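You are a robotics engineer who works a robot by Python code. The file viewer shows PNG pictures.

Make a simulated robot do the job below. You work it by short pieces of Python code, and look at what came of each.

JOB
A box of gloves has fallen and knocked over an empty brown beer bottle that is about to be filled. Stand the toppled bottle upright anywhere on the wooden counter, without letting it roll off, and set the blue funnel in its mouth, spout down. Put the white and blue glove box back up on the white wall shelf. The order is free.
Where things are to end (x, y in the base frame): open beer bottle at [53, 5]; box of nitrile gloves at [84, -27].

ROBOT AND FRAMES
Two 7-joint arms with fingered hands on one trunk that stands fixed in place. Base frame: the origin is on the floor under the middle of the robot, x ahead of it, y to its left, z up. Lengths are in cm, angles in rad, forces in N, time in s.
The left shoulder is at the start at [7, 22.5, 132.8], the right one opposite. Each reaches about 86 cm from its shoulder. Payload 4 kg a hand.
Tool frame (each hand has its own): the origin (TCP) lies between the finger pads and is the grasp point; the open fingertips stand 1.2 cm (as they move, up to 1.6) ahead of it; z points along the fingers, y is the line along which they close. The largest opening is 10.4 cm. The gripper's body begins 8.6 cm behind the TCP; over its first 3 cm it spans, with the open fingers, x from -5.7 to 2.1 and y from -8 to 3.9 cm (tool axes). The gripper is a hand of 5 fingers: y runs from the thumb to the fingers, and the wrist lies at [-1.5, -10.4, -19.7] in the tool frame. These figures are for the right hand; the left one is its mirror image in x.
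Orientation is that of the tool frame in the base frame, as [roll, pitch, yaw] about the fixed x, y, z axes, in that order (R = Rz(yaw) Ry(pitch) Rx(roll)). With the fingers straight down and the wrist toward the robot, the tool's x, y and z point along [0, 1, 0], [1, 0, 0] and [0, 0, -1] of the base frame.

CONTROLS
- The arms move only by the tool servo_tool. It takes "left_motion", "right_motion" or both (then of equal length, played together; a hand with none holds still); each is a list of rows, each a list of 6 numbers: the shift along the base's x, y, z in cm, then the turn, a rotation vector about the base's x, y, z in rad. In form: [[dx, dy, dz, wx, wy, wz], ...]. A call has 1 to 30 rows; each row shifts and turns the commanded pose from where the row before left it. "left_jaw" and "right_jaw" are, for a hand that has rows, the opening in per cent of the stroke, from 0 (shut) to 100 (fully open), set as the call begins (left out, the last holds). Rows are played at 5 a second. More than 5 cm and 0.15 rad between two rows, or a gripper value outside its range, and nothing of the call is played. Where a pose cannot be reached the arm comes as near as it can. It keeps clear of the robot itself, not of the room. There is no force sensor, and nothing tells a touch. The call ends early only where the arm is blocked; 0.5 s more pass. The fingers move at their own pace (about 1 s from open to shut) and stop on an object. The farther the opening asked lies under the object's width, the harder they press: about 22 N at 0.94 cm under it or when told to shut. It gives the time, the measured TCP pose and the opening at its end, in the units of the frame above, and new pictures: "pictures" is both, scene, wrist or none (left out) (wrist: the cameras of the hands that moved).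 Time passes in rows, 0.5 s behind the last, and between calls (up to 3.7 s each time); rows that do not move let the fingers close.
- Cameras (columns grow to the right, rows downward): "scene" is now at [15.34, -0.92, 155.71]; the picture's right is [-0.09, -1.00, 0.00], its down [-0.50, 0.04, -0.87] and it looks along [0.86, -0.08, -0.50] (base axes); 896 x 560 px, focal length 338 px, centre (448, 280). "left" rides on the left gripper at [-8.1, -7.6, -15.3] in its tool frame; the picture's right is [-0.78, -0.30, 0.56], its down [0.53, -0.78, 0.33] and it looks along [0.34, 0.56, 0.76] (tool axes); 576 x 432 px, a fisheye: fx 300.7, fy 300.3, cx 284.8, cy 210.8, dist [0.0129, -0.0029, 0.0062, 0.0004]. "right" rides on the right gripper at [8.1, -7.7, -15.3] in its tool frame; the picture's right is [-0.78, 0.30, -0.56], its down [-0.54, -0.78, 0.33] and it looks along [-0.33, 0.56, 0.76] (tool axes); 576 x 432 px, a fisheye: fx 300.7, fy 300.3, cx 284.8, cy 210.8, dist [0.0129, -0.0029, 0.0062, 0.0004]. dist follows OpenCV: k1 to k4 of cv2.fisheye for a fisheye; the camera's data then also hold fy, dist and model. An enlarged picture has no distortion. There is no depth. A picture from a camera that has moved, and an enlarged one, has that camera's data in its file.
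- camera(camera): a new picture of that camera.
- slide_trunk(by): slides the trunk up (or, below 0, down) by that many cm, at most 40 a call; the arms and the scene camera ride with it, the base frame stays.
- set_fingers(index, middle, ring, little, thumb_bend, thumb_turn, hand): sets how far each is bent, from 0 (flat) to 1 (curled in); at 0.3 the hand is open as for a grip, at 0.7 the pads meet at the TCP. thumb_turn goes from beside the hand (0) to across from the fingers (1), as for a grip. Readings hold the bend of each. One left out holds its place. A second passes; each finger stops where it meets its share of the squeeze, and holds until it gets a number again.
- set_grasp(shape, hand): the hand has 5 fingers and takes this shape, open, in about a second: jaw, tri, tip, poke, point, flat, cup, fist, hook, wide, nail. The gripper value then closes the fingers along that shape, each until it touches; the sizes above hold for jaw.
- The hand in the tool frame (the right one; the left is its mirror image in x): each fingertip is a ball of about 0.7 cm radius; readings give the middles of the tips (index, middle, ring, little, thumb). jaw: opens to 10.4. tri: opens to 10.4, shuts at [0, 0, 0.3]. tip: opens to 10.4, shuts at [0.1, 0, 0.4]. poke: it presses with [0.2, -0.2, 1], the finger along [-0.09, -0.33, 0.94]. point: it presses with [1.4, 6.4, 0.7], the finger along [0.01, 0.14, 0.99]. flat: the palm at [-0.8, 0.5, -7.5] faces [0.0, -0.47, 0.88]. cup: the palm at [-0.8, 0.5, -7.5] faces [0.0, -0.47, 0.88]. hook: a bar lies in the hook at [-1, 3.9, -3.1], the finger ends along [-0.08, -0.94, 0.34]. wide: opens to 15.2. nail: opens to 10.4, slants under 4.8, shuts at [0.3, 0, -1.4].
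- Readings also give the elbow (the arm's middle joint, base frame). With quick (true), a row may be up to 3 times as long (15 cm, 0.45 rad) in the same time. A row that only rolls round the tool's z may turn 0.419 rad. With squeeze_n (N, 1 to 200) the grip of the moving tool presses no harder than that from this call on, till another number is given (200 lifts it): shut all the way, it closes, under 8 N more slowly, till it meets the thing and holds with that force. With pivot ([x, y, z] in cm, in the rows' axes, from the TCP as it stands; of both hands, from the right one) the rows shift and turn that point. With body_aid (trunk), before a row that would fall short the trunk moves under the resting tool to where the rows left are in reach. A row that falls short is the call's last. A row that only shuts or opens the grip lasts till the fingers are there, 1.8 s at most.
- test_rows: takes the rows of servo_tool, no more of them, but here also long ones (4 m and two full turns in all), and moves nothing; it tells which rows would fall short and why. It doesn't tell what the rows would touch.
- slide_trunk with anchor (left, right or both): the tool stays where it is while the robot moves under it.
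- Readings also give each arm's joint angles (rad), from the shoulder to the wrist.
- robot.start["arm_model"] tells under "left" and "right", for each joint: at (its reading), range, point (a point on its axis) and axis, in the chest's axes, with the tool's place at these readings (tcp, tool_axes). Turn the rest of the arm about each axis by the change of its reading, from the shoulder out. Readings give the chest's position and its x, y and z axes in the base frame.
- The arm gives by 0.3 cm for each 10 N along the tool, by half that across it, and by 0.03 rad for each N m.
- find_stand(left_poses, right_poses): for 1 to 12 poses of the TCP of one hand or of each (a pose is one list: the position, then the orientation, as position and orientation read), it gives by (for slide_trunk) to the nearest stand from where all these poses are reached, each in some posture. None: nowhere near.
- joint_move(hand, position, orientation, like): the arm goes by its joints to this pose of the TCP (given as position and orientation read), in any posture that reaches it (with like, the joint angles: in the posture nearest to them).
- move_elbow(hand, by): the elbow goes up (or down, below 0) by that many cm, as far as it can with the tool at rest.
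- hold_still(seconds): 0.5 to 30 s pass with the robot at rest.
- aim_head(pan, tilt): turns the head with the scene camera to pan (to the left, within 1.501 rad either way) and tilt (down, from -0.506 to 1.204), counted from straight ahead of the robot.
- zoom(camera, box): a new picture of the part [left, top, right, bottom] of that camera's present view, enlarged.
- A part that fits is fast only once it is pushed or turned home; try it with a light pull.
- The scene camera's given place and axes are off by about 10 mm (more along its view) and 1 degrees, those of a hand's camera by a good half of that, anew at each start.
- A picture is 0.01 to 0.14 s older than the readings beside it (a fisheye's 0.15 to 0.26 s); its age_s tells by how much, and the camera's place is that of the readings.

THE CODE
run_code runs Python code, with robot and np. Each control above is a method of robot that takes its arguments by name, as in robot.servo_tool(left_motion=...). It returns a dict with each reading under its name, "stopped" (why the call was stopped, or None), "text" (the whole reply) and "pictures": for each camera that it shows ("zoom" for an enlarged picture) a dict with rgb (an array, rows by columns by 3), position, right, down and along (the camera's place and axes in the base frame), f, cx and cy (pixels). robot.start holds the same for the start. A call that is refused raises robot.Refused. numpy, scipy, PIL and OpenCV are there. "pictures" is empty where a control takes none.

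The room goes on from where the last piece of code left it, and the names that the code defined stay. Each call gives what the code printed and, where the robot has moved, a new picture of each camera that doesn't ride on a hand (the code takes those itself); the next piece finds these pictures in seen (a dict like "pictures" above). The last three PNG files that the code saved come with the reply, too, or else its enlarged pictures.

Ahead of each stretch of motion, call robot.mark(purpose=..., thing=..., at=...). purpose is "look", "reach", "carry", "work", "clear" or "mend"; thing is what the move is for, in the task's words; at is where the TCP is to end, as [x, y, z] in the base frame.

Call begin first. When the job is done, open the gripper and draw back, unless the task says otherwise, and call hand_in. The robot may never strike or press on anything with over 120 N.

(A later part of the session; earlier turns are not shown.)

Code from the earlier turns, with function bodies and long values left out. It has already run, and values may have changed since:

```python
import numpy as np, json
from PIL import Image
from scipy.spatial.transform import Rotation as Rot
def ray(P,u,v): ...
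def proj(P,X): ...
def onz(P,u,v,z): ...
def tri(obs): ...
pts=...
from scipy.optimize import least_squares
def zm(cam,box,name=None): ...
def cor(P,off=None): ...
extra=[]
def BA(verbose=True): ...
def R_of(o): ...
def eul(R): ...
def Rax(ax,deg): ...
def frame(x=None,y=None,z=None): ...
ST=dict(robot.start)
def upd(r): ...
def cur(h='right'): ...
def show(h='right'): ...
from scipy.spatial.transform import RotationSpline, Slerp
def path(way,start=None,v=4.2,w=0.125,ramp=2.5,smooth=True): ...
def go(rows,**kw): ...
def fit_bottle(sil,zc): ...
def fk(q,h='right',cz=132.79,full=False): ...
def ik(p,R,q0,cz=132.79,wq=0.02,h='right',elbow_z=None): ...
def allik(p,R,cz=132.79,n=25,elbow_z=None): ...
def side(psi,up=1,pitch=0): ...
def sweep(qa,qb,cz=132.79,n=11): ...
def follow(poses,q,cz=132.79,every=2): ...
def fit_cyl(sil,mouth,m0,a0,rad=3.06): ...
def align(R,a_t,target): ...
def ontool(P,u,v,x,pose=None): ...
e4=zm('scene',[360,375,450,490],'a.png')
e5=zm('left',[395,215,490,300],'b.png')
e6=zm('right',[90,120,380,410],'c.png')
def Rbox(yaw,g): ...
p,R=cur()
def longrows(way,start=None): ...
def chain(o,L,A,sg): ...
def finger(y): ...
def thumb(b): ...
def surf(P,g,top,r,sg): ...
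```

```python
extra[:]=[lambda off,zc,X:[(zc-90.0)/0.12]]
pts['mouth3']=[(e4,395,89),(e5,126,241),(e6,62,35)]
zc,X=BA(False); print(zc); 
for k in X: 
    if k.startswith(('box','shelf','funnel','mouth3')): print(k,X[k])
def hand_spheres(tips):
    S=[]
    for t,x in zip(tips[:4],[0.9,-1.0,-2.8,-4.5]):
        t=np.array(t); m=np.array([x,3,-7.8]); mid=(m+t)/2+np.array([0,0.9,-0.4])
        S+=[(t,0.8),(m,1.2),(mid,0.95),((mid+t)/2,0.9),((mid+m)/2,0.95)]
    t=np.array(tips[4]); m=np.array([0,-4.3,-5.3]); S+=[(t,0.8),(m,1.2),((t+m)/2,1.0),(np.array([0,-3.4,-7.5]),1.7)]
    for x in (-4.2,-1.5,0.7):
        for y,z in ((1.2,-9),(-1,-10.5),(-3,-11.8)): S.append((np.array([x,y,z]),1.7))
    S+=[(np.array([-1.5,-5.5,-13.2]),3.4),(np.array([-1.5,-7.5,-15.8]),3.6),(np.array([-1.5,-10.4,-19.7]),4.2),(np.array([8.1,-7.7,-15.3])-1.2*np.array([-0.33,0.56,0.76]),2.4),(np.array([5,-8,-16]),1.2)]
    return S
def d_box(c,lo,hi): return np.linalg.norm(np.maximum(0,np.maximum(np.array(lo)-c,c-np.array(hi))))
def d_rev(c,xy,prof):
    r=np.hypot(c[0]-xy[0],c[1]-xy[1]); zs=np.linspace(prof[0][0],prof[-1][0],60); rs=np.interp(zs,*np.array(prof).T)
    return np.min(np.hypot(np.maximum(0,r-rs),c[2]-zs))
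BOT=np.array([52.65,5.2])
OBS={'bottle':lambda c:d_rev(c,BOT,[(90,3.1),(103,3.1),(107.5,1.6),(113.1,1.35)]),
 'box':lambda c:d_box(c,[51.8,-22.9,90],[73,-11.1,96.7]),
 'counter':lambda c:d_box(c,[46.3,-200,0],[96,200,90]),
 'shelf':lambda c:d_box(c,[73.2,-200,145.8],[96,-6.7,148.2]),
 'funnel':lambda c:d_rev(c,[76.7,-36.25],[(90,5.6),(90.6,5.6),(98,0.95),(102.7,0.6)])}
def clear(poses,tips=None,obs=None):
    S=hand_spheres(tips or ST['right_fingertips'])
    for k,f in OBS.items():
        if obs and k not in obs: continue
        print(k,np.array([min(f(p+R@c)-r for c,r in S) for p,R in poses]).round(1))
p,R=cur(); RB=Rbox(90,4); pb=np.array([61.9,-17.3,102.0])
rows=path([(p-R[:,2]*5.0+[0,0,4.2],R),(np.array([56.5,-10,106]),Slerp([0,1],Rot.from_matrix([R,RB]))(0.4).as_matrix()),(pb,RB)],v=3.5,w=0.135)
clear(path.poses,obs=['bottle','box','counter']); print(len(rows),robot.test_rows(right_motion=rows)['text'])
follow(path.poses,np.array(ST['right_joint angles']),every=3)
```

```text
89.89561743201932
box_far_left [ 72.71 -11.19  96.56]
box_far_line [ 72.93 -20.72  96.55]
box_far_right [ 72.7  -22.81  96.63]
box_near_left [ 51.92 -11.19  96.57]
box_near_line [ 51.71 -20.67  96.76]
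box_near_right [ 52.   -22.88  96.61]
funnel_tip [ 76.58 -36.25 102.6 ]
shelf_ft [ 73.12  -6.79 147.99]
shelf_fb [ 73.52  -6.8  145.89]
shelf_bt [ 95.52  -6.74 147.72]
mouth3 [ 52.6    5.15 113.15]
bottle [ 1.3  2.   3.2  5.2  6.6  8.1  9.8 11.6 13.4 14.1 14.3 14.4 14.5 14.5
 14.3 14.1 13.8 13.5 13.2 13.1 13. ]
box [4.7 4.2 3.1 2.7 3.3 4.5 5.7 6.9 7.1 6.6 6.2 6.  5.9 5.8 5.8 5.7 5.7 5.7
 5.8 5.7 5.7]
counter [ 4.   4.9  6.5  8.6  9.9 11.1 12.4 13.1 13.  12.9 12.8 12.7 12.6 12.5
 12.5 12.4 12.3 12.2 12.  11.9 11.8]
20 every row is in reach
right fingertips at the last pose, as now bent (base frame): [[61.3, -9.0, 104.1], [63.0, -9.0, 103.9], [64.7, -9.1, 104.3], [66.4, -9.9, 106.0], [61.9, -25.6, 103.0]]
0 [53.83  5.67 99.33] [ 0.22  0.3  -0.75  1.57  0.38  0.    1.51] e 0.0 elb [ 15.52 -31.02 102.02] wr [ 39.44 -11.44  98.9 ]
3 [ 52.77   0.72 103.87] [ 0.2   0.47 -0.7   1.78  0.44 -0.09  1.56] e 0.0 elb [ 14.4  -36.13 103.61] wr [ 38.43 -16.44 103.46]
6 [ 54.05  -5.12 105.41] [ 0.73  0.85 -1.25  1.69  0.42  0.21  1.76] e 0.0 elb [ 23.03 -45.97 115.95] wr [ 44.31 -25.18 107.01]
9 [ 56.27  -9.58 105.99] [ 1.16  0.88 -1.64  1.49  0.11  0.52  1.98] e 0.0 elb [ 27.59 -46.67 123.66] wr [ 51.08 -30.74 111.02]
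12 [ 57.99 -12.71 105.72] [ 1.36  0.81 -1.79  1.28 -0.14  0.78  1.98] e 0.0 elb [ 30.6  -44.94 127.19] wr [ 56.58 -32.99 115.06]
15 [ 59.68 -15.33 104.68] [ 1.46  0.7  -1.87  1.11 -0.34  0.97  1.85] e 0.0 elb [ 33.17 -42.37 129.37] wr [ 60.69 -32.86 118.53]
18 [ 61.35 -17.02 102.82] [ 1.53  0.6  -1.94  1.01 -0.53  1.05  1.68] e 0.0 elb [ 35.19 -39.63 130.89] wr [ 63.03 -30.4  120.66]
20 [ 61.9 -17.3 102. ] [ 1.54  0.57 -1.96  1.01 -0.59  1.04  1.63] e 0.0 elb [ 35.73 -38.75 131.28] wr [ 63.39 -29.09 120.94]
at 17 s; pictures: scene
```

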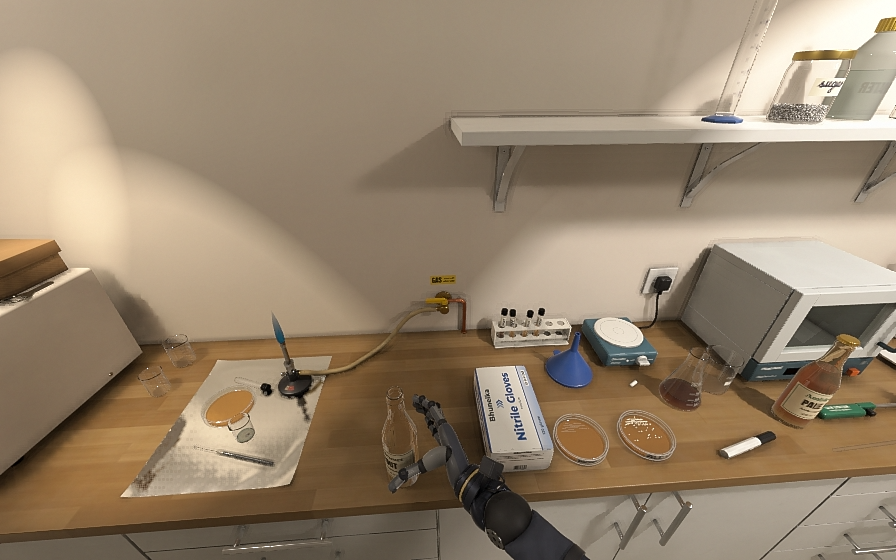

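```python
qe=follow(path.poses,np.array(ST['right_joint angles']),every=100)
path([(np.array([61.9,-18,94]),RB),(np.array([61.9,-18,104]),RB),(np.array([58,-24,125]),Rbox(0,4)),(np.array([60,-26,143]),Rbox(0,4)),(np.array([76,-26,141]),Rbox(0,4))],start=(pb,RB))
follow(path.poses,qe,every=4)
way=[(p-R[:,2]*5.0+[0,0,4.2],R),(pb,RB),(np.array([61.9,-18,94]),RB),(np.array([61.9,-18,104]),RB),(np.array([58,-24,125]),Rbox(0,4)),(np.array([60,-26,143]),Rbox(0,4)),(np.array([76,-26,141]),Rbox(0,4))]
t=robot.test_rows(right_motion=longrows(way))['text']; print(t)
if t.startswith('every'):
    robot.mark(purpose='reach',thing='box of nitrile gloves',at=[61.9,-18.0,94.1])
    r=go(rows,pictures='wrist')
    R2_=r['pictures']['right']; Image.fromarray(R2_['rgb']).resize((1152,864),Image.LANCZOS).save('a.png')
    f1=zm('scene',[440,310,640,490],'b.png'); f2=zm('left',[420,110,560,250],'c.png')
```

```text
0 [53.83  5.67 99.33] [ 0.22  0.3  -0.75  1.57  0.38  0.    1.51] e 0.0 elb [ 15.52 -31.02 102.02] wr [ 39.44 -11.44  98.9 ]
20 [ 61.9 -17.3 102. ] [ 1.54  0.57 -1.96  1.01 -0.59  1.04  1.63] e 0.0 elb [ 35.73 -38.75 131.28] wr [ 63.39 -29.09 120.94]
0 [ 61.9 -17.3 102. ] [ 1.54  0.57 -1.96  1.01 -0.59  1.04  1.63] e 0.0 elb [ 35.73 -38.75 131.28] wr [ 63.39 -29.09 120.94]
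4 [ 61.9  -18.    98.12] [ 1.46  0.55 -1.95  0.93 -0.58  1.04  1.56] e 0.0 elb [ 35.88 -38.06 128.9 ] wr [ 63.39 -29.79 117.07]
8 [ 61.51 -18.42 109.33] [ 1.78  0.72 -2.07  1.32 -0.66  0.82  2.04] e 0.0 elb [ 32.53 -43.02 137.15] wr [ 59.35 -30.11 128.27]
12 [ 59.93 -20.29 114.69] [ 2.2   0.75 -2.48  1.66 -0.84  0.44  2.74] e 0.0 elb [ 28.12 -44.14 146.11] wr [ 52.6  -29.65 133.63]
16 [ 58.37 -22.7  119.98] [ 2.33  0.78 -2.55  1.58 -0.79  0.54  2.98] e 7.85 elb [ 25.75 -44.84 148.34] wr [ 53.17 -33.63 138.99]
20 [ 58.24 -24.8  131.14] [ 2.46  0.69 -2.55  1.29 -0.64  0.87  2.98] e 13.63 elb [ 24.7  -42.57 152.19] wr [ 55.17 -36.57 151.49]
24 [ 64.01 -26.   142.87] [ 2.16  0.13 -2.55  0.05 -0.56  1.55  2.98] e 8.35 elb [ 35.3  -25.59 149.57] wr [ 60.84 -29.72 166.78]
28 [ 76. -26. 141.] [ 2.03  0.12 -2.55  0.05 -0.53  1.28  2.98] e 2.29 elb [ 37.15 -25.26 146.03] wr [ 64.62 -29.08 160.03]
every row is in reach
right fingertips at the last pose, as now bent (base frame): [[84.2, -25.3, 143.1], [84.2, -27.0, 142.9], [84.2, -28.7, 143.3], [83.4, -30.4, 145.0], [67.6, -25.9, 142.0]]
t 21.5 stopped None pos [61.95, -17.27, 101.92] ori [3.076, 0.001, -3.136] gap 15.13 
 bend [0.14, 0.16, 0.13, 0.01, 0.0, 1.0] tips [[0.63, 8.38, -1.56], [-1.08, 8.25, -1.33], [-2.84, 8.39, -1.73], [-4.51, 7.56, -3.52], [0.03, -8.34, -1.48]] 
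 q [1.569, 0.557, -2.018, 1.002, -0.541, 1.035, 1.604] elbow [35.83, -38.25, 132.02] chest [0.01, -0.01, 132.82]
at 22 s; pictures: scene, a.png, b.png, c.png
```

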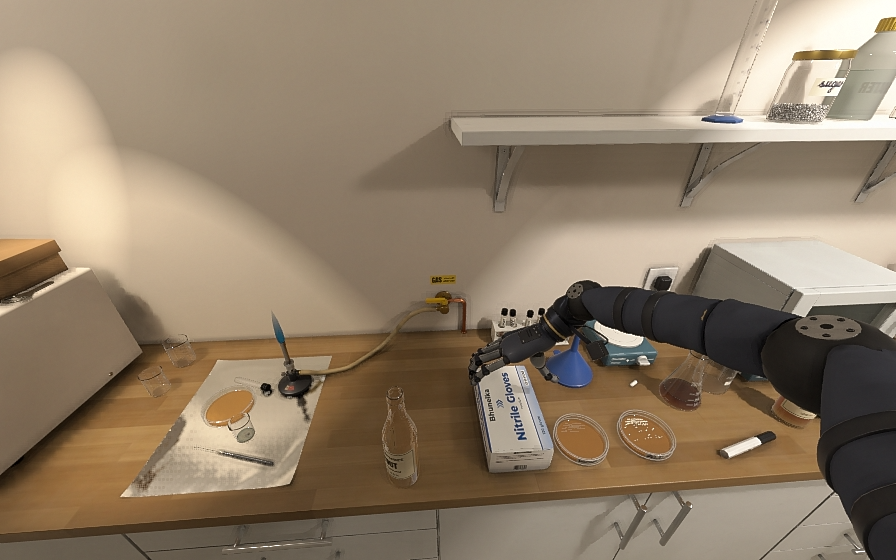

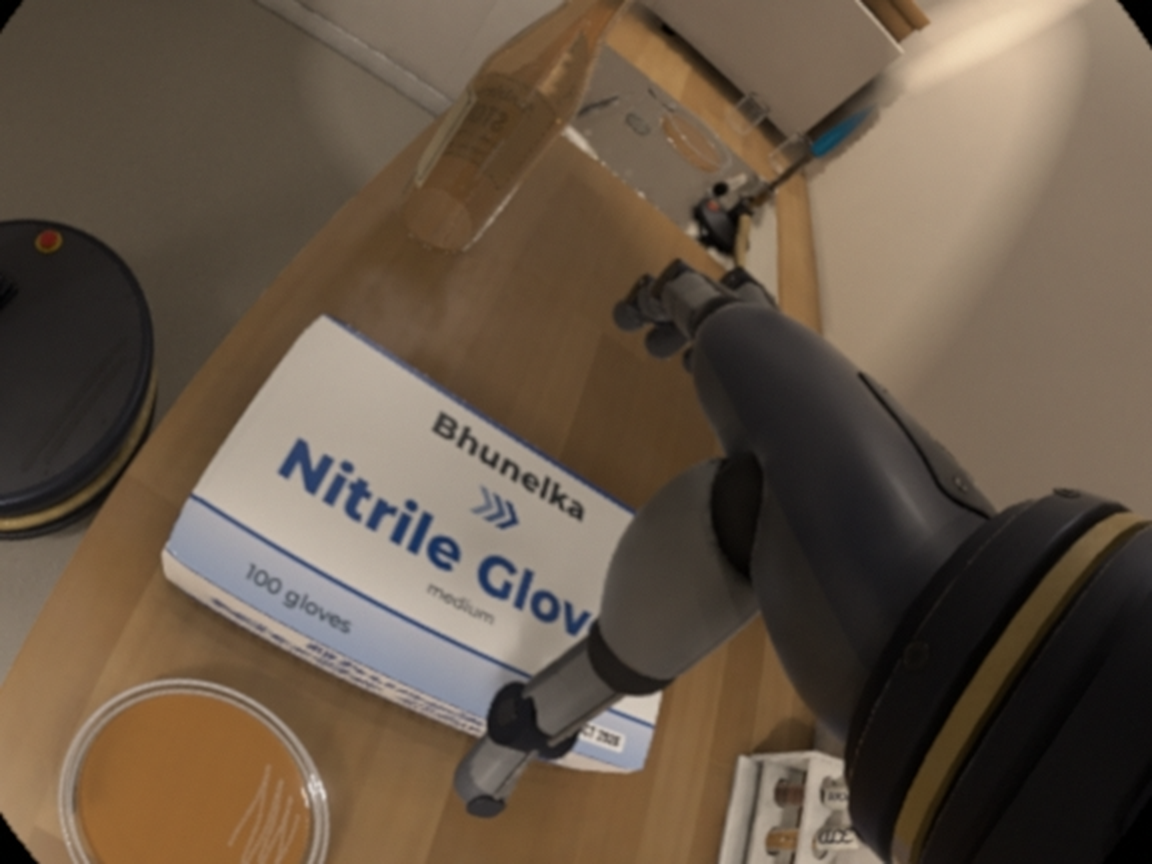

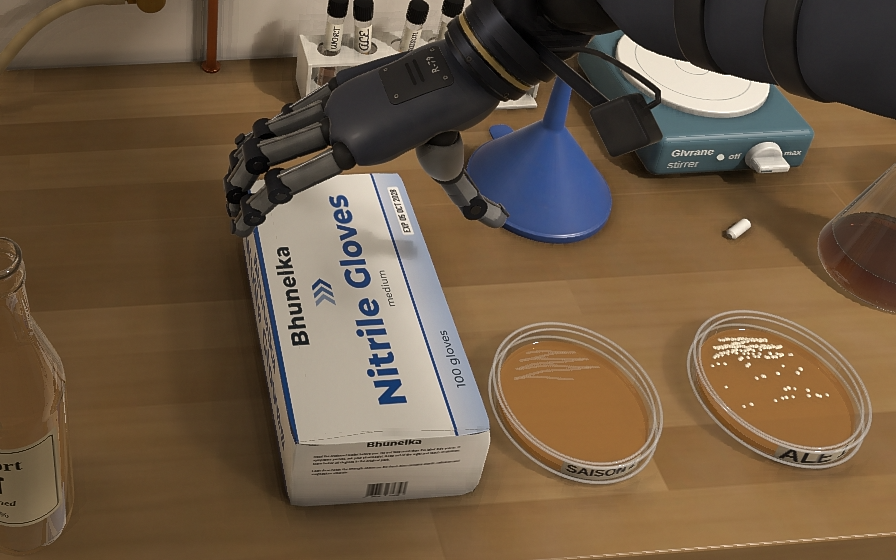

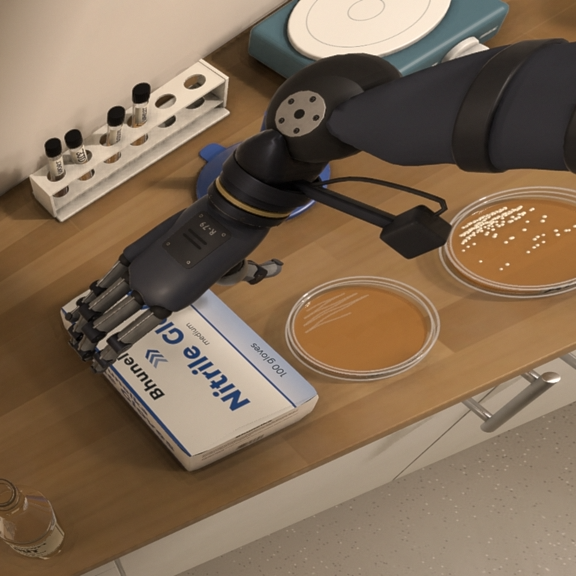

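```python
f3=zm('right',[60,140,340,420],'a.png')
for k in X:
    if k.startswith('box'): print(k,proj(cor(f3),X[k]))
pgb=np.array([61.9,-18.1,94.0])
for yaw in (0,8,15):
    path([(pgb,RB)]); 
    rows=path([(np.array([61.9,-18,97]),RB),(np.array([58,-24,122]),Rbox(yaw,4)),(np.array([61,-27,143]),Rbox(yaw,4)),(np.array([75.5,-27,141]),Rbox(yaw,4))],v=4.8,w=0.145,ramp=1)
    print(yaw,len(rows),robot.test_rows(right_motion=rows)['text'].split('\n')[0])
allik(np.array([75.5,-27,141]),Rbox(0,4),n=30,elbow_z=138); print(); allik(np.array([60,-27,141]),Rbox(0,4),n=30,elbow_z=130)
```

```text
box_far_left [572.77 219.01]
box_far_line [553.88 364.09]
box_far_right [545.98 404.03]
box_near_left [311.8   46.92]
box_near_line [193.04 185.26]
box_near_right [161.83 237.07]
0 21 right hand would fall short: row 12, 13, 14, 15, 16, 17 (row 12: joint 5, 7 at its end (1 is at the shoulder); short by 2.7 cm and 0.122 rad; another posture of the arm reaches the last pose; with body_aid the robot looks for a place from which the rows are in reach)
8 20 right hand would fall short: row 12, 13, 14, 15, 16 (row 12: joint 5, 6, 7 at its end (1 is at the shoulder); short by 3.0 cm and 0.087 rad; another posture of the arm reaches the last pose; with body_aid the robot looks for a place from which the rows are in reach)
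15 19 right hand would fall short: row 11, 12, 13, 14, 15 (row 11: joint 6, 7 at its end (1 is at the shoulder); short by 1.6 cm and 0.052 rad; another posture of the arm reaches the last pose; with body_aid the robot looks for a place from which the rows are in reach)
   [ 1.78  0.1  -0.02  0.48  0.07 -1.55 -0.08] elbow [ 38.63 -25.84 141.74] wrist [ 63.68 -28.49 159.92]
   [1.8  0.02 0.35 0.48 2.84 1.54 2.97] elbow [ 38.69 -23.73 142.07] wrist [ 63.67 -28.49 159.92]

   [ 1.54  0.57 -0.53  1.49 -2.29  1.99 -2.71] elbow [ 35.41 -39.34 133.78] wrist [ 48.2  -28.5  159.93]
   [ 1.54  0.57 -0.53  1.49  0.85 -1.99  0.44] elbow [ 35.41 -39.33 133.78] wrist [ 48.21 -28.5  159.93]
   [ 1.63 -0.38  0.71  1.49 -0.85 -1.99 -0.68] elbow [ 37.99 -11.49 136.02] wrist [ 48.21 -28.49 159.93]
   [ 1.63 -0.38  0.71  1.49  2.29  1.99  2.46] elbow [ 37.99 -11.48 136.01] wrist [ 48.2  -28.48 159.92]
   [-1.13  2.31  1.79  1.49  1.39 -1.57  0.64] elbow [ 28.26 -45.52 143.27] wrist [ 48.2  -28.5  159.94]
at 22 s; pictures: scene, a.png
```

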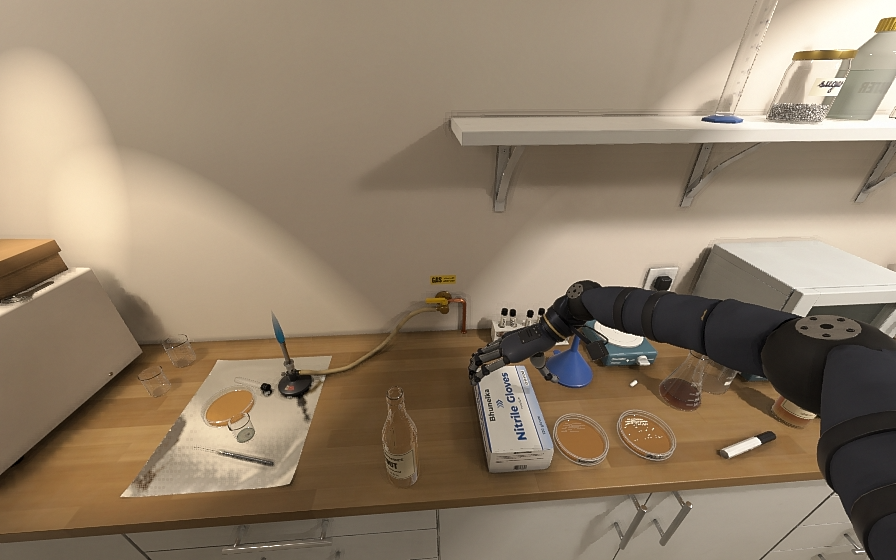

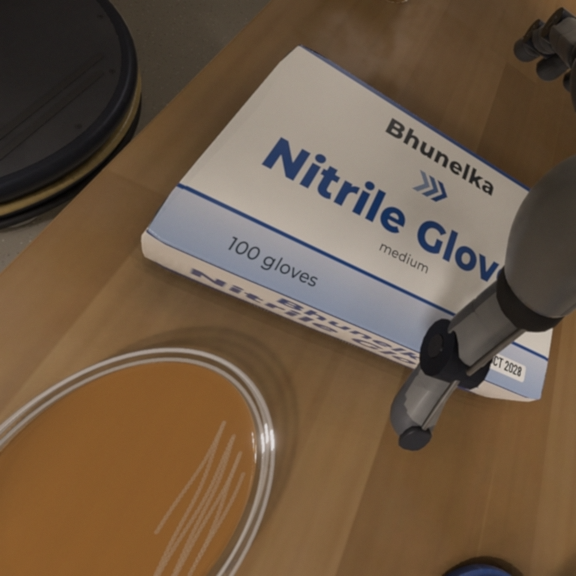

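```python
pts['box_near_left'].append((f3,302,47)); pts['box_near_line'].append((f3,179,184)); pts['box_near_right'].append((f3,146,231)); pts['box_far_right'].append((f3,540,400)); pts['box_far_line'].append((f3,549,359))
zc,X=BA()
def minyaw(p,g=4):
    best=None
    for yaw in range(60,-6,-3):
        ok=False
        for q0 in ([1.9,0.5,-1.5,1.2,-1.5,1.6,2.8],[1.6,0.2,-0.5,1.0,-2.6,1.7,2.9]):
            q,e=ik(np.array(p,float),Rbox(yaw,g),np.array(q0),wq=0.002)
            if e<0.05 and q[5]>0 and q[6]>0 and q[4]<0.5: ok=True; best=(yaw,q); break
        if not ok and best: break
    return best
for y in (-27,-33):
    for x,z in ((58,110),(58,125),(60,135),(60,142.5),(64,142.5),(68,142.5),(72,142.5),(74.5,142.5),(75.5,140.5),(76.3,140.5)):
        print((x,y,z),minyaw([x,y,z]))
```

```text
cost 31.1912318938097 zc 89.89944212964019 +- 0.11796165533096561
scene [-0.23  0.08  0.29] [-1.05 -0.77 -0.73]
left [-0.09  0.08 -0.94] [ 0.11  0.03 -0.02]
right [ 0.45  0.24 -0.72] [ 0.04 -0.28  0.17]
box_far_left [ 72.43 -11.44  96.51] sd [0.31 0.11 0.46] [0.9, 0.6, 0.9]
box_far_line [ 72.45 -20.89  96.79] sd [0.18 0.08 0.27] [0.4, 0.9, 1.5, 0.5]
box_far_right [ 72.28 -23.    96.78] sd [0.19 0.08 0.28] [0.8, 0.4, 0.9, 0.3]
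box_near_left [ 51.69 -11.48  96.32] sd [0.07 0.08 0.19] [1.4, 2.1, 1.5, 1.9, 1.2]
box_near_line [ 51.42 -20.97  96.59] sd [0.07 0.08 0.19] [0.3, 1.8, 3.0, 2.5, 0.7]
box_near_right [ 51.64 -23.08  96.6 ] sd [0.07 0.08 0.2 ] [2.0, 0.1, 1.6, 4.5, 1.3]
funnel_tip [ 76.21 -36.5  102.62] sd [0.34 0.23 0.44] [1.2, 0.8, 0.9]
stirbar [ 70.79 -50.98  90.33] sd [0.25 0.22 0.22] [0.4, 0.9, 0.6]
tab [ 83.2  -36.01  90.11] sd [0.27 0.17 0.22] [1.7, 1.2, 1.4]
rack_fl [ 86.4  -19.27  89.87] sd [0.26 0.13 0.22] [1.7, 1.4, 0.5]
rack_fr [ 86.4  -40.63  89.9 ] sd [0.28 0.18 0.22] [0.5, 0.5, 0.2]
barcode [ 51.27 -17.23  91.65] sd [0.18 0.13 0.43] [1.7, 0.2, 1.4]
mat_fr [86.16 25.92 89.93] sd [0.26 0.16 0.22] [0.3, 0.7, 1.0, 0.3]
mat_fl [86.62 56.18 89.81] sd [0.27 0.28 0.22] [1.3, 1.2, 1.4, 2.1]
mat_nr [51.74 25.95 90.56] sd [0.15 0.17 0.22] [1.3, 3.0, 0.8, 3.6]
loop [60.93 47.96 89.98] sd [0.17 0.22 0.19] [1.4, 1.5, 1.1, 1.4]
shelf_ft [ 72.92  -7.04 147.97] sd [0.26 0.1  0.2 ] [0.3, 1.4, 1.3]
shelf_fb [ 73.33  -7.05 145.86] sd [0.26 0.09 0.2 ] [0.1, 0.5, 0.5]
shelf_bt [ 95.16  -7.02 147.78] sd [0.46 0.13 0.24] [2.1, 1.4, 1.2]
lab_top [62.41  3.18 95.54] sd [0.13 0.07 0.28] [2.3, 0.5, 2.0, 2.0]
lab_bot [62.37 -4.39 95.61] sd [0.13 0.08 0.26] [3.1, 1.4, 1.7, 2.3]
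mouth [63.3  14.73 93.02] sd [0.15 0.09 0.3 ] [1.7, 2.4, 0.5, 1.4, 1.8]
mouth2 [ 52.38   3.13 113.83] sd [0.11 0.07 0.08] [2.1, 4.4, 2.7]
mat_nl [51.72 55.9  89.95] sd [0.18 0.38 0.31] [0.4, 0.3]
mouth3 [ 52.36   5.   112.93] sd [0.11 0.07 0.08] [2.5, 1.3, 1.0]
(58, -27, 110) (12, array([ 0.55,  0.21,  0.1 ,  1.89, -2.77,  1.75,  2.98]))
(58, -27, 125) (30, array([ 0.96,  0.43, -0.03,  1.73, -2.31,  1.96,  2.98]))
(60, -27, 135) (30, array([ 2.57,  0.78, -2.45,  1.49, -0.82,  0.87,  2.98]))
(60, -27, 142.5) (27, array([ 2.64,  0.68, -2.45,  1.32, -0.73,  1.02,  2.98]))
(64, -27, 142.5) (24, array([ 2.53,  0.6 , -2.4 ,  1.15, -0.73,  1.04,  2.98]))
(68, -27, 142.5) (12, array([ 1.6 ,  0.21, -0.08,  1.  , -2.8 ,  1.9 ,  2.98]))
(72, -27, 142.5) (9, array([ 1.71,  0.18, -0.12,  0.72, -2.84,  1.72,  2.98]))
(74.5, -27, 142.5) (9, array([ 2.21,  0.24, -2.54,  0.41, -0.54,  1.17,  2.98]))
(75.5, -27, 140.5) (9, array([ 2.17,  0.24, -2.51,  0.41, -0.56,  1.14,  2.98]))
(76.3, -27, 140.5) (6, array([ 1.89,  0.15, -0.33,  0.25, -2.7 ,  1.42,  2.98]))
(58, -33, 110) (3, array([ 0.55,  0.24,  0.21,  1.86, -2.84,  1.74,  2.98]))
(58, -33, 125) (21, array([ 0.94,  0.5 ,  0.05,  1.71, -2.38,  1.96,  2.98]))
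(60, -33, 135) (24, array([ 2.62,  0.85, -2.52,  1.45, -0.86,  0.9 ,  2.98]))
(60, -33, 142.5) (21, array([ 2.68,  0.74, -2.51,  1.28, -0.76,  1.05,  2.98]))
(64, -33, 142.5) (15, array([ 1.57,  0.42, -0.18,  1.13, -2.51,  1.97,  2.98]))
(68, -33, 142.5) (6, array([ 1.62,  0.3 , -0.1 ,  0.96, -2.8 ,  1.87,  2.98]))
(72, -33, 142.5) (6, array([ 1.76,  0.32, -0.3 ,  0.63, -2.66,  1.66,  2.98]))
(74.5, -33, 142.5) (3, array([ 1.95,  0.28, -0.67,  0.25, -2.39,  1.44,  2.98]))
(75.5, -33, 140.5) (3, array([ 1.92,  0.28, -0.72,  0.25, -2.33,  1.39,  2.98]))
(76.3, -33, 140.5) None
at 22 s; pictures: none, as the robot has not moved
```

```python
OBS['box']=lambda c:d_box(c,[51.5,-23.05,90],[72.4,-11.45,96.6])
pgb=np.array([61.5,-18.35,93.9])
dz=np.array([0,0,-11.7])
for yaw in (15,18,22):
    rows=path([(np.array([61.5,-18.35,96]),RB),(np.array([59,-22,118]),Rbox(58,4)),(np.array([59,-27,143.5]),Rbox(48,4)),(np.array([68,-27,143.5]),Rbox(30,4)),(np.array([74,-28,142.5]),Rbox(yaw+2,4)),(np.array([75.7,-28,140.6]),Rbox(yaw,4))],v=4.0,w=0.13,ramp=1)
    print(yaw,len(rows),robot.test_rows(right_motion=rows)['text'].split('\n')[0])
follow(path.poses,np.array(ST['right_joint angles']),every=3)
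rows=path([(pgb+[0,0.1,3.8],RB),(pgb,RB)],v=2.0,ramp=2)
clear(path.poses,obs=['box','counter','funnel'])
```

```text
15 20 right hand would fall short: row 20 (row 20: the arm is stretched; short by 0.6 cm and 0.0 rad; the last pose is in reach with the trunk moved by 5.0 cm; with body_aid the robot looks for a place from which the rows are in reach)
18 20 right hand would fall short: row 20 (row 20: joint 4 at its end (1 is at the shoulder); short by 2.6 cm and 0.035 rad; the last pose is in reach with the trunk moved by 5.0 cm; with body_aid the robot looks for a place from which the rows are in reach)
22 20 right hand would fall short: row 19, 20 (row 19: the arm is stretched; short by 0.8 cm and 0.017 rad; the last pose is in reach with the trunk moved by 5.0 cm; with body_aid the robot looks for a place from which the rows are in reach)
0 [ 61.95 -17.27 101.92] [ 1.57  0.56 -2.02  1.   -0.54  1.04  1.6 ] e 0.0 elb [ 35.96 -38.37 131.83] wr [ 63.48 -28.97 120.91]
3 [ 60.83 -19.29  98.47] [ 1.53  0.65 -2.05  1.11 -0.54  0.86  1.66] e 0.0 elb [ 34.36 -40.91 130.82] wr [ 60.64 -31.17 117.41]
6 [ 59.42 -20.88 110.03] [ 1.9   0.81 -2.21  1.46 -0.64  0.72  2.09] e 0.0 elb [ 30.02 -45.29 139.31] wr [ 56.3  -32.35 128.97]
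9 [ 59.   -22.67 121.64] [ 2.22  0.85 -2.31  1.54 -0.69  0.78  2.42] e 0.0 elb [ 25.99 -46.3  145.63] wr [ 53.77 -33.35 140.58]
12 [ 59.   -24.92 133.18] [ 2.4   0.82 -2.28  1.4  -0.64  1.02  2.5 ] e 0.0 elb [ 23.93 -45.51 149.4 ] wr [ 53.13 -35.26 152.12]
15 [ 59.21 -27.   143.5 ] [ 2.51  0.72 -2.27  1.16 -0.61  1.22  2.6 ] e 0.0 elb [ 23.22 -43.03 152.98] wr [ 52.09 -36.52 162.44]
18 [ 70.23 -27.29 143.36] [ 2.28  0.42 -2.3   0.62 -0.6   1.22  2.71] e 0.0 elb [ 31.29 -34.49 151.73] wr [ 60.5  -34.12 162.3 ]
20 [ 75.7 -28.  140.6] [ 2.04  0.22 -2.22  0.13 -0.65  1.31  2.65] e 0.83 elb [ 36.58 -28.23 146.36] wr [ 64.4  -33.62 159.1 ]
box [6.  5.4 4.5 2.8 1.1 0.4 0.1]
counter [12.1 11.3  9.9  8.1  6.2  4.7  4. ]
funnel [16.3 15.9 15.1 14.1 13.1 12.5 12.2]
at 22 s; pictures: scene
```

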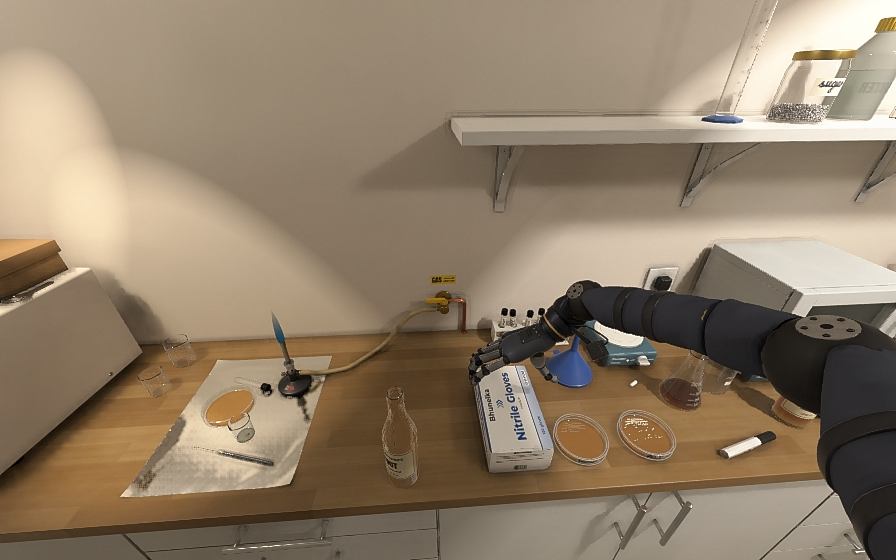

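```python
def Rb2(yaw,g=4,b=8): return Rax([0,0,1],yaw)@Rax([1,0,0],-b)@Rax([0,1,0],-g)@frame(y=[1,0,0],z=[0,0,-1])
RB=Rb2(90); pgb=np.array([61.8,-18.35,93.8])
for yaw,x,y in ((18,75.3,-26),(22,75.3,-26),(22,75.8,-26),(25,75.3,-26)):
    rows=path([(pgb+[0,0,2],RB),(np.array([59,-22,118]),Rb2(62)),(np.array([58.5,-26,143.0]),Rb2(52)),(np.array([68,y,142.8]),Rb2(36)),(np.array([x-1,y,141.8]),Rb2(yaw+2)),(np.array([x,y,140.2]),Rb2(yaw))],v=3.5,w=0.12,ramp=2.5)
    print(yaw,x,len(rows),robot.test_rows(right_motion=rows)['text'].split('\n')[0])
    follow(path.poses,np.array(ST['right_joint angles']),every=20)
rows=path([(pgb+[0,0.15,3.8],RB),(pgb,RB)],v=2.0,w=0.07,ramp=2)
clear(path.poses,obs=['box','counter','funnel'])
```

```text
18 75.3 24 every row is in reach
0 [ 61.95 -17.27 101.92] [ 1.57  0.56 -2.02  1.   -0.54  1.04  1.6 ] e 0.0 elb [ 35.96 -38.37 131.83] wr [ 63.48 -28.97 120.91]
20 [ 67.63 -26.   142.81] [ 2.41  0.5  -2.35  0.93 -0.65  1.09  2.64] e 0.0 elb [ 27.88 -37.16 153.8 ] wr [ 57.48 -32.11 161.78]
24 [ 75.3 -26.  140.2] [ 2.2   0.27 -2.43  0.52 -0.68  1.08  2.86] e 0.0 elb [ 33.93 -29.89 150.46] wr [ 63.72 -28.54 159.16]
22 75.3 24 every row is in reach
0 [ 61.95 -17.27 101.92] [ 1.57  0.56 -2.02  1.   -0.54  1.04  1.6 ] e 0.0 elb [ 35.96 -38.37 131.83] wr [ 63.48 -28.97 120.91]
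20 [ 66.29 -26.   142.86] [ 2.44  0.54 -2.35  1.   -0.65  1.08  2.63] e 0.0 elb [ 26.82 -38.23 154.05] wr [ 56.34 -32.44 161.82]
24 [ 75.3 -26.  140.2] [ 2.17  0.27 -2.39  0.48 -0.65  1.11  2.76] e 0.0 elb [ 34.3  -29.98 149.85] wr [ 63.93 -29.34 159.16]
22 75.8 24 every row is in reach
0 [ 61.95 -17.27 101.92] [ 1.57  0.56 -2.02  1.   -0.54  1.04  1.6 ] e 0.0 elb [ 35.96 -38.37 131.83] wr [ 63.48 -28.97 120.91]
20 [ 66.64 -26.   142.84] [ 2.43  0.53 -2.35  0.98 -0.65  1.08  2.63] e 0.0 elb [ 27.1  -37.95 153.99] wr [ 56.64 -32.36 161.81]
24 [ 75.8 -26.  140.2] [ 2.14  0.24 -2.38  0.39 -0.64  1.15  2.73] e 0.0 elb [ 35.09 -28.97 148.95] wr [ 64.43 -29.34 159.16]
25 75.3 24 every row is in reach
0 [ 61.95 -17.27 101.92] [ 1.57  0.56 -2.02  1.   -0.54  1.04  1.6 ] e 0.0 elb [ 35.96 -38.37 131.83] wr [ 63.48 -28.97 120.91]
20 [ 66.14 -26.   142.86] [ 2.44  0.54 -2.35  1.01 -0.65  1.08  2.63] e 0.0 elb [ 26.71 -38.35 154.07] wr [ 56.21 -32.48 161.82]
24 [ 75.3 -26.  140.2] [ 2.15  0.27 -2.36  0.43 -0.63  1.14  2.69] e 0.0 elb [ 34.66 -29.87 149.31] wr [ 64.12 -29.93 159.16]
box [6.  5.4 4.4 2.8 1.2 0.4 0.1]
counter [12.1 11.3  9.9  8.   6.1  4.6  3.9]
funnel [16.3 15.9 15.  14.  13.  12.3 12.1]
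at 22 s; pictures: scene
```

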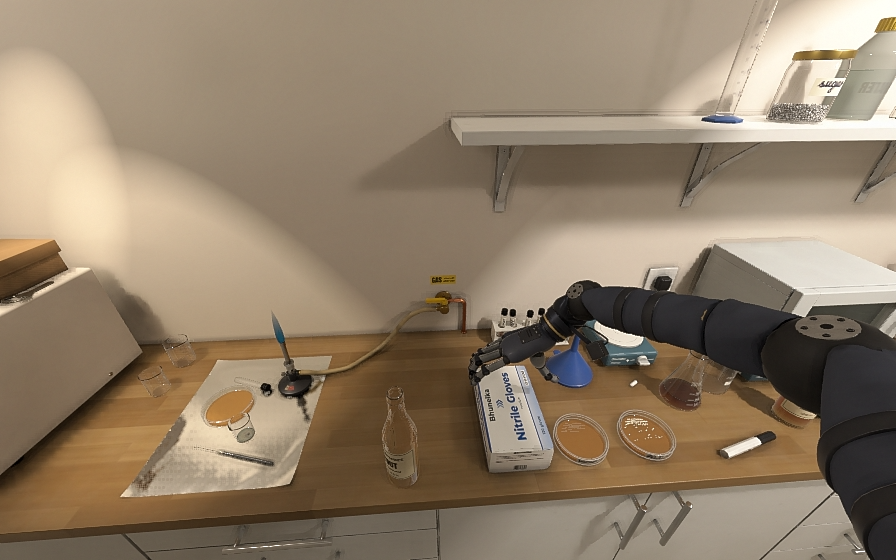

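```python
robot.mark(purpose='reach',thing='box of nitrile gloves',at=pgb.tolist())
r=go(rows)
g1=zm('scene',[455,345,575,450],'a.png'); g2=zm('left',[430,130,530,230],'b.png'); g3=zm('right',[150,90,420,430],'c.png')
```

```text
t 23.2 stopped None pos [61.68, -18.29, 93.89] ori [3.071, 0.139, 3.139] gap 15.13 
 bend [0.13, 0.16, 0.13, 0.01, 0.0, 1.0] tips [[0.62, 8.46, -1.61], [-1.08, 8.25, -1.33], [-2.84, 8.39, -1.73], [-4.51, 7.56, -3.52], [0.03, -8.34, -1.48]] 
 q [1.403, 0.597, -1.972, 1.028, -0.572, 0.827, 1.422] elbow [34.93, -39.62, 127.31] chest [-0.13, 0.01, 132.8]
at 23 s; pictures: scene, a.png, b.png, c.png
```

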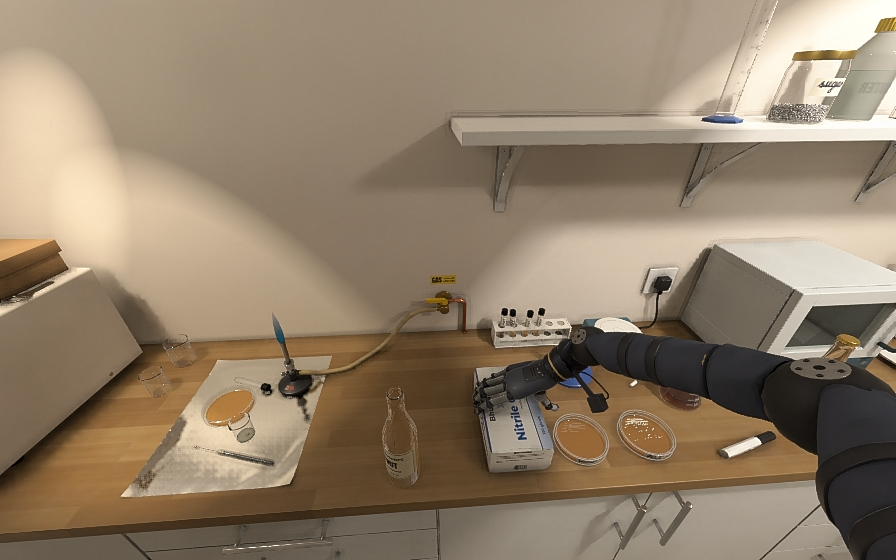

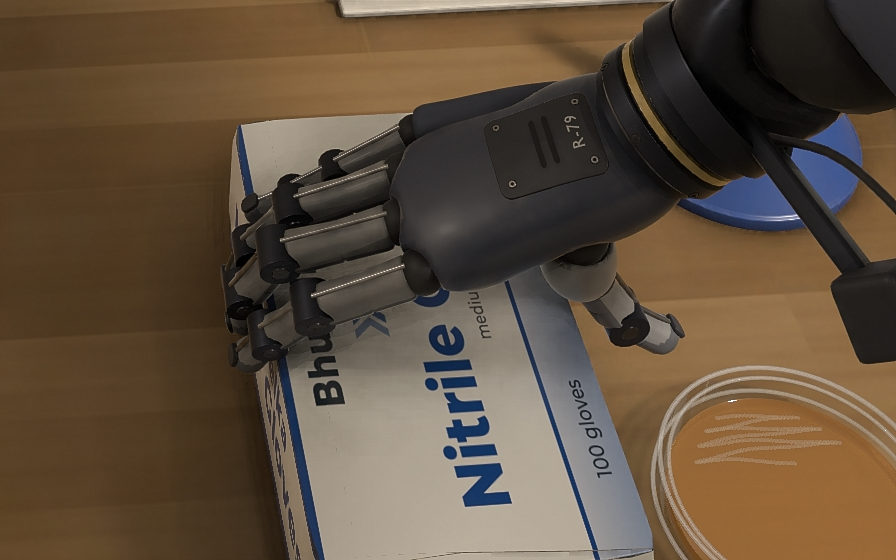

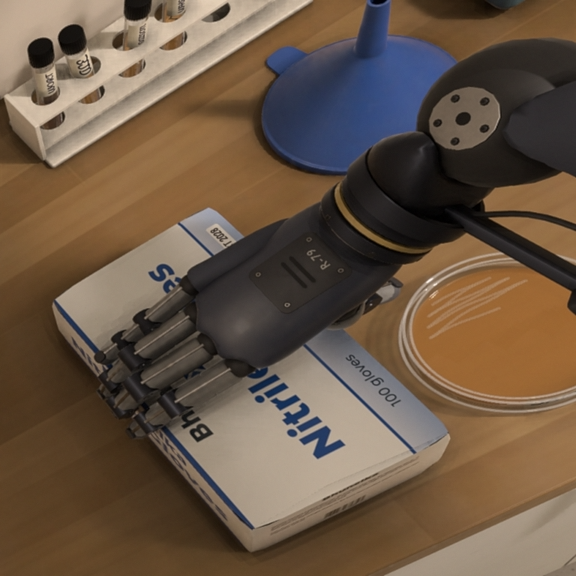

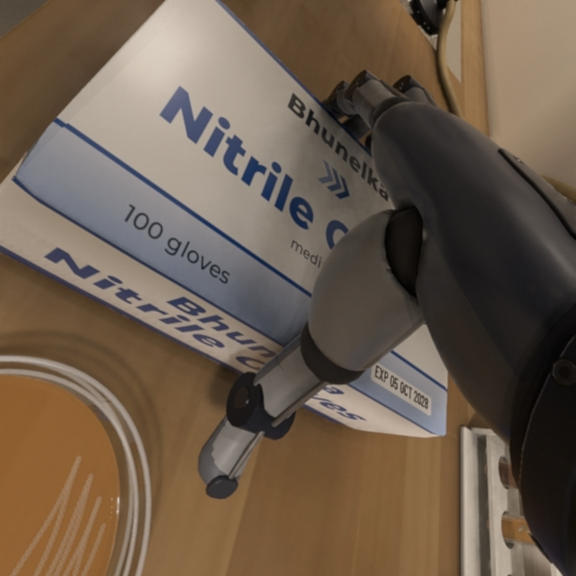

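```python
r=go([[0]*6],right_jaw=0)
g4=zm('scene',[455,345,575,450],'a.png'); g5=zm('left',[430,130,530,230],'b.png'); g6=zm('right',[150,90,420,430],'c.png')
```

```text
t 25.1 stopped None pos [61.76, -18.42, 93.97] ori [3.074, 0.141, 3.138] gap 14.31 
 bend [0.16, 0.19, 0.16, 0.1, 0.02, 1.0] tips [[0.59, 7.9, -1.3], [-1.08, 7.77, -1.09], [-2.84, 7.9, -1.45], [-4.44, 7.15, -3.11], [-0.02, -6.69, -0.31]] 
 q [1.407, 0.6, -1.974, 1.031, -0.574, 0.826, 1.424] elbow [34.82, -39.37, 127.5] chest [-0.15, 0.01, 132.8]
at 25 s; pictures: scene, a.png, b.png, c.png
```

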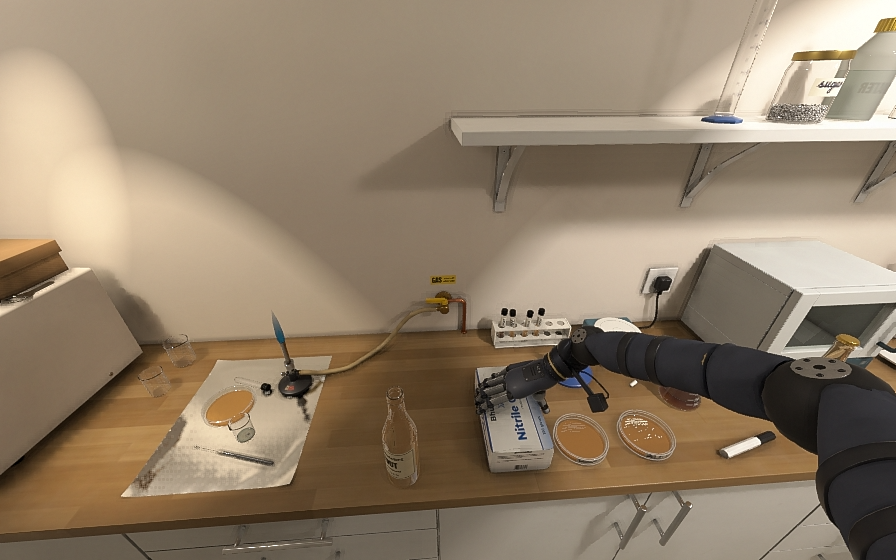

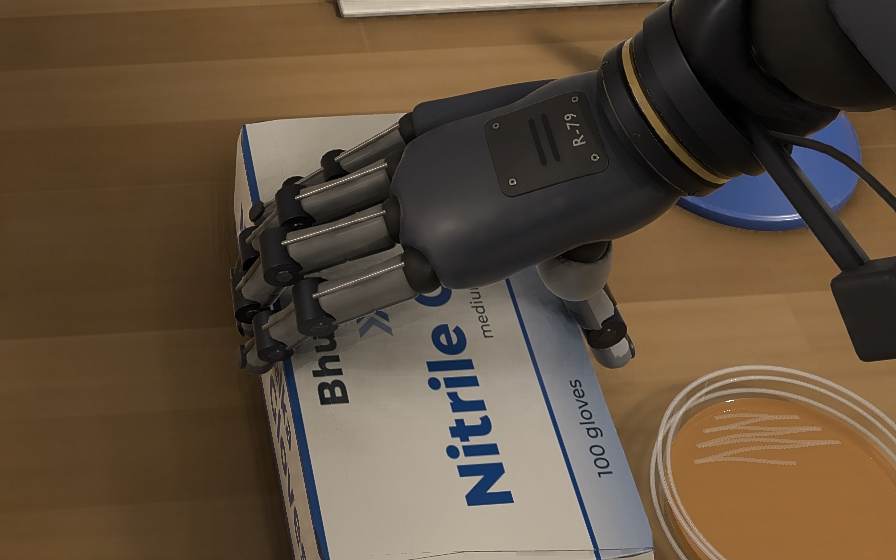

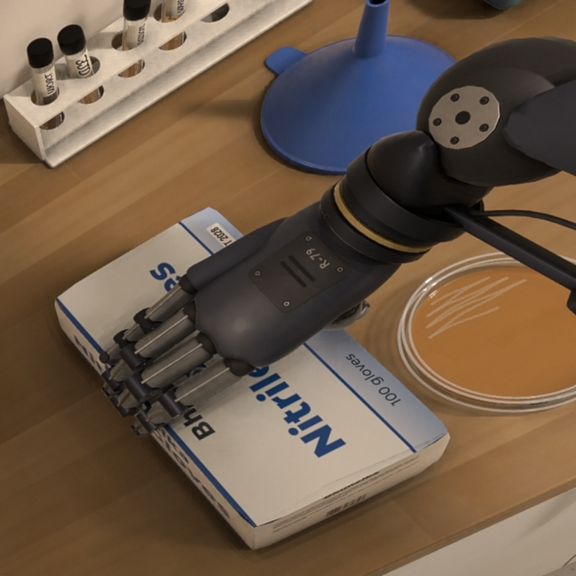

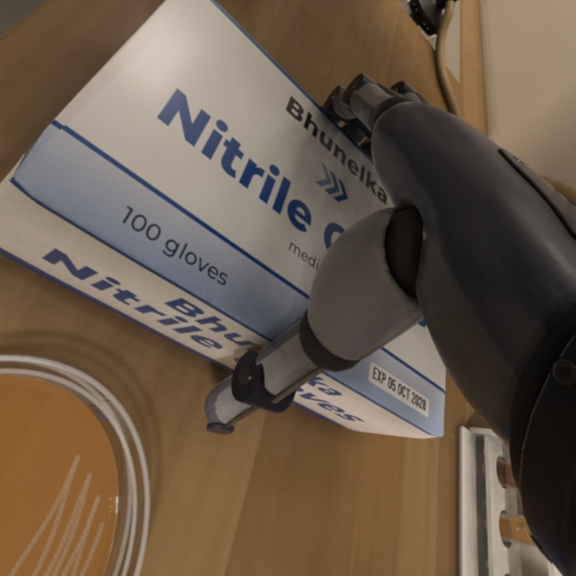

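```python
robot.mark(purpose='carry',thing='box of nitrile gloves',at=[75.6,-26,151.9])
r=go([[0,0,d,0,0,0] for d in (0.25,0.5,0.75,0.75,0.5,0.25)])
g7=zm('scene',[455,335,595,480],'a.png'); g8=zm('left',[430,130,530,230],'b.png'); g9=zm('right',[150,90,420,430],'c.png')
```

```text
t 26.8 stopped None pos [61.91, -18.24, 96.88] ori [3.071, 0.141, 3.138] gap 13.16 
 bend [0.24, 0.23, 0.21, 0.15, 0.0, 1.0] tips [[0.58, 7.08, -0.57], [-1.11, 7.06, -0.54], [-2.77, 7.43, -0.98], [-4.32, 6.85, -2.67], [0.01, -5.97, 0.01]] 
 q [1.471, 0.628, -1.988, 1.094, -0.59, 0.834, 1.48] elbow [34.47, -40.37, 129.13] chest [0.07, -0.05, 132.77]
at 27 s; pictures: scene, a.png, b.png, c.png
```

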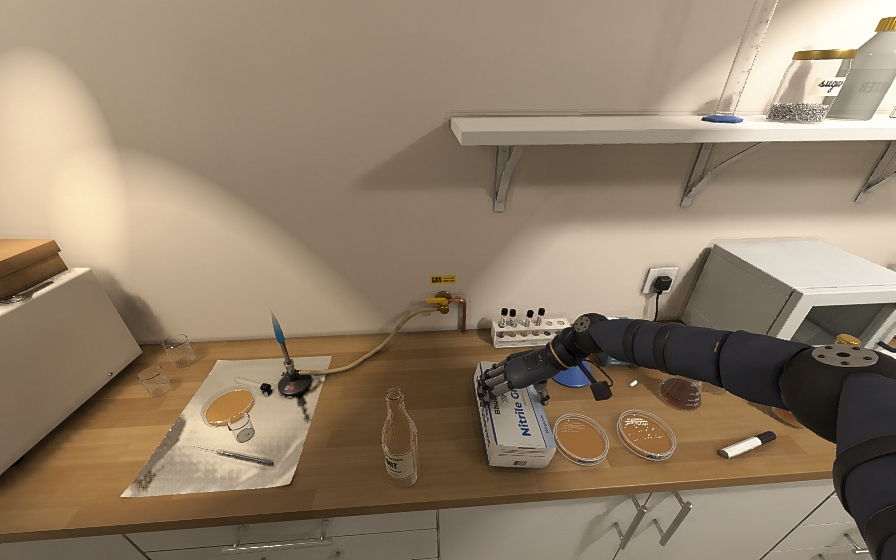

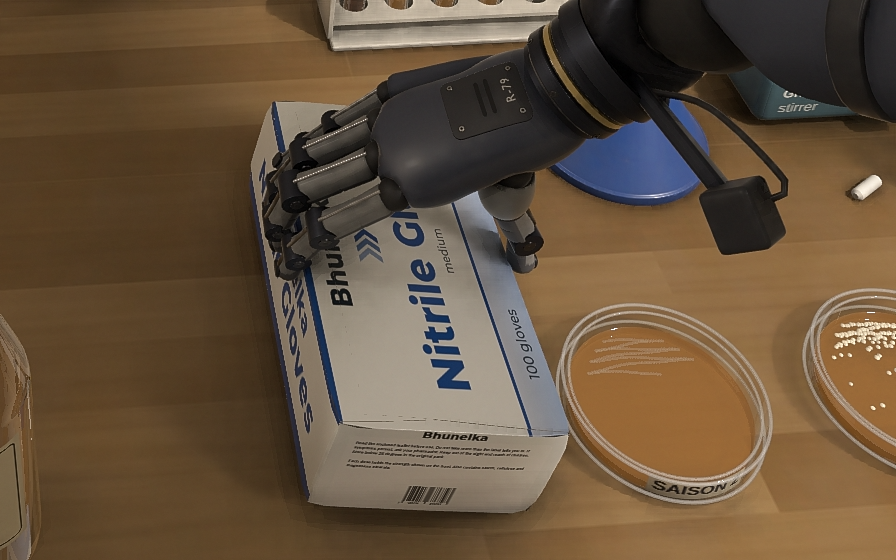

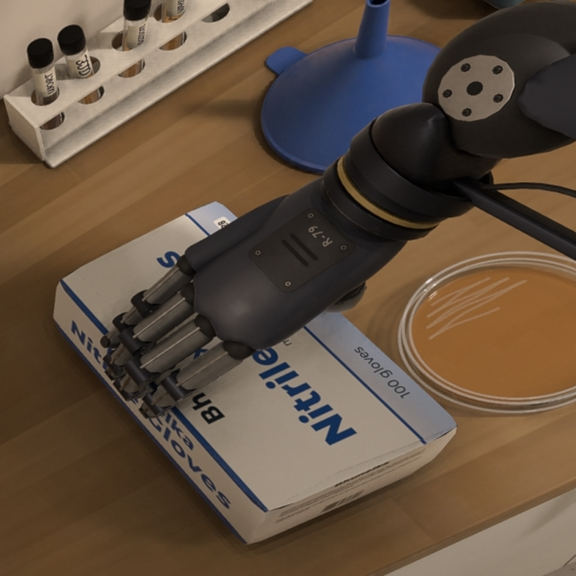

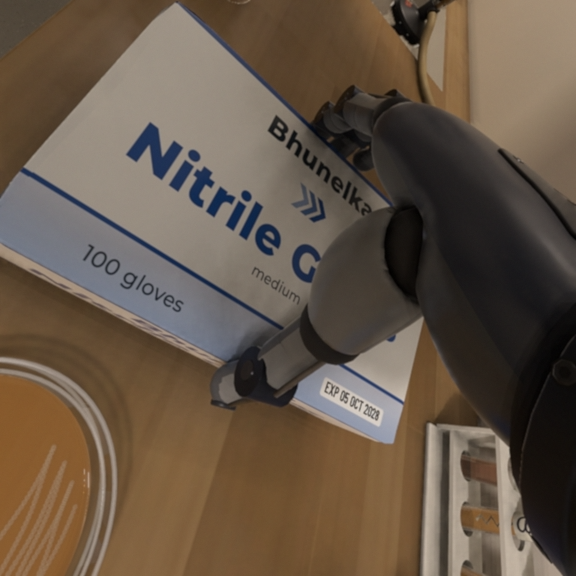

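```python
BX0={k:X[k].copy() for k in X if k.startswith('box') or k=='barcode'}
BC=np.array([62.0,-17.25,93.3])
def fit_box(obs,T0=None):
    x0=np.zeros(6) if T0 is None else T0
    def f(x):
        Rm=Rot.from_rotvec(x[3:]).as_matrix(); r=[]
        for k,P,u,v in obs: r+=list((proj(cor(P),BC+x[:3]+Rm@(BX0[k]-BC))-[u,v])/(1.5+P['f']*0.001))
        return r
    so=least_squares(f,x0,loss='soft_l1'); return so.x,so.fun
obs=[('box_far_left',g7,275,102),('box_near_left',g7,342,424),('box_near_line',g7,531,436),('box_near_right',g7,568,433),('barcode',g7,429,496),
('box_far_left',g8,60,279),('box_far_line',g8,186,213),('box_far_right',g8,217,201),('box_near_left',g8,268,511),('box_near_line',g8,425,443),('box_near_right',g8,456,427),('barcode',g8,343,501),
('box_near_left',g9,177,3),('box_near_line',g9,21,170),('box_far_right',g9,393,443),('box_far_line',g9,404,404)]
T,res=fit_box(obs); print(T[:3],np.degrees(T[3:]),res)
Rm=Rot.from_rotvec(T[3:]).as_matrix()
for sx in (-1,1):
    for sy in (-1,1): print(sx,sy,BC+T[:3]+Rm@[10.4*sx,5.8*sy,-3.3])
p,R=cur()
for t in ST['right_fingertips']: print('tip in box',Rm.T@(p+R@t-BC-T[:3]))
```

```text
[-0.15 -0.14  1.22] [11.17  0.8  -0.04] [-0.73  0.74 -0.66  0.34  1.03  0.7   2.04  1.07  0.09  0.99 -0.89  0.87
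 -0.43  0.93 -0.47  0.55 -2.17 -0.44 -0.51 -0.36  0.39 -1.48 -1.23  0.67
  1.3  -0.89 -0.35  0.52  0.12  2.59  0.83  0.69]
-1 -1 [ 51.39 -22.45  90.3 ]
-1 1 [ 51.42 -11.07  92.55]
1 -1 [ 72.19 -22.44  90.02]
1 1 [ 72.21 -11.06  92.26]
tip in box [-0.68  6.7   2.07]
tip in box [0.99 6.72 2.3 ]
tip in box [2.56 7.19 2.93]
tip in box [3.84 6.86 4.9 ]
tip in box [ 0.06 -6.3   3.21]
at 27 s; pictures: none, as the robot has not moved
```

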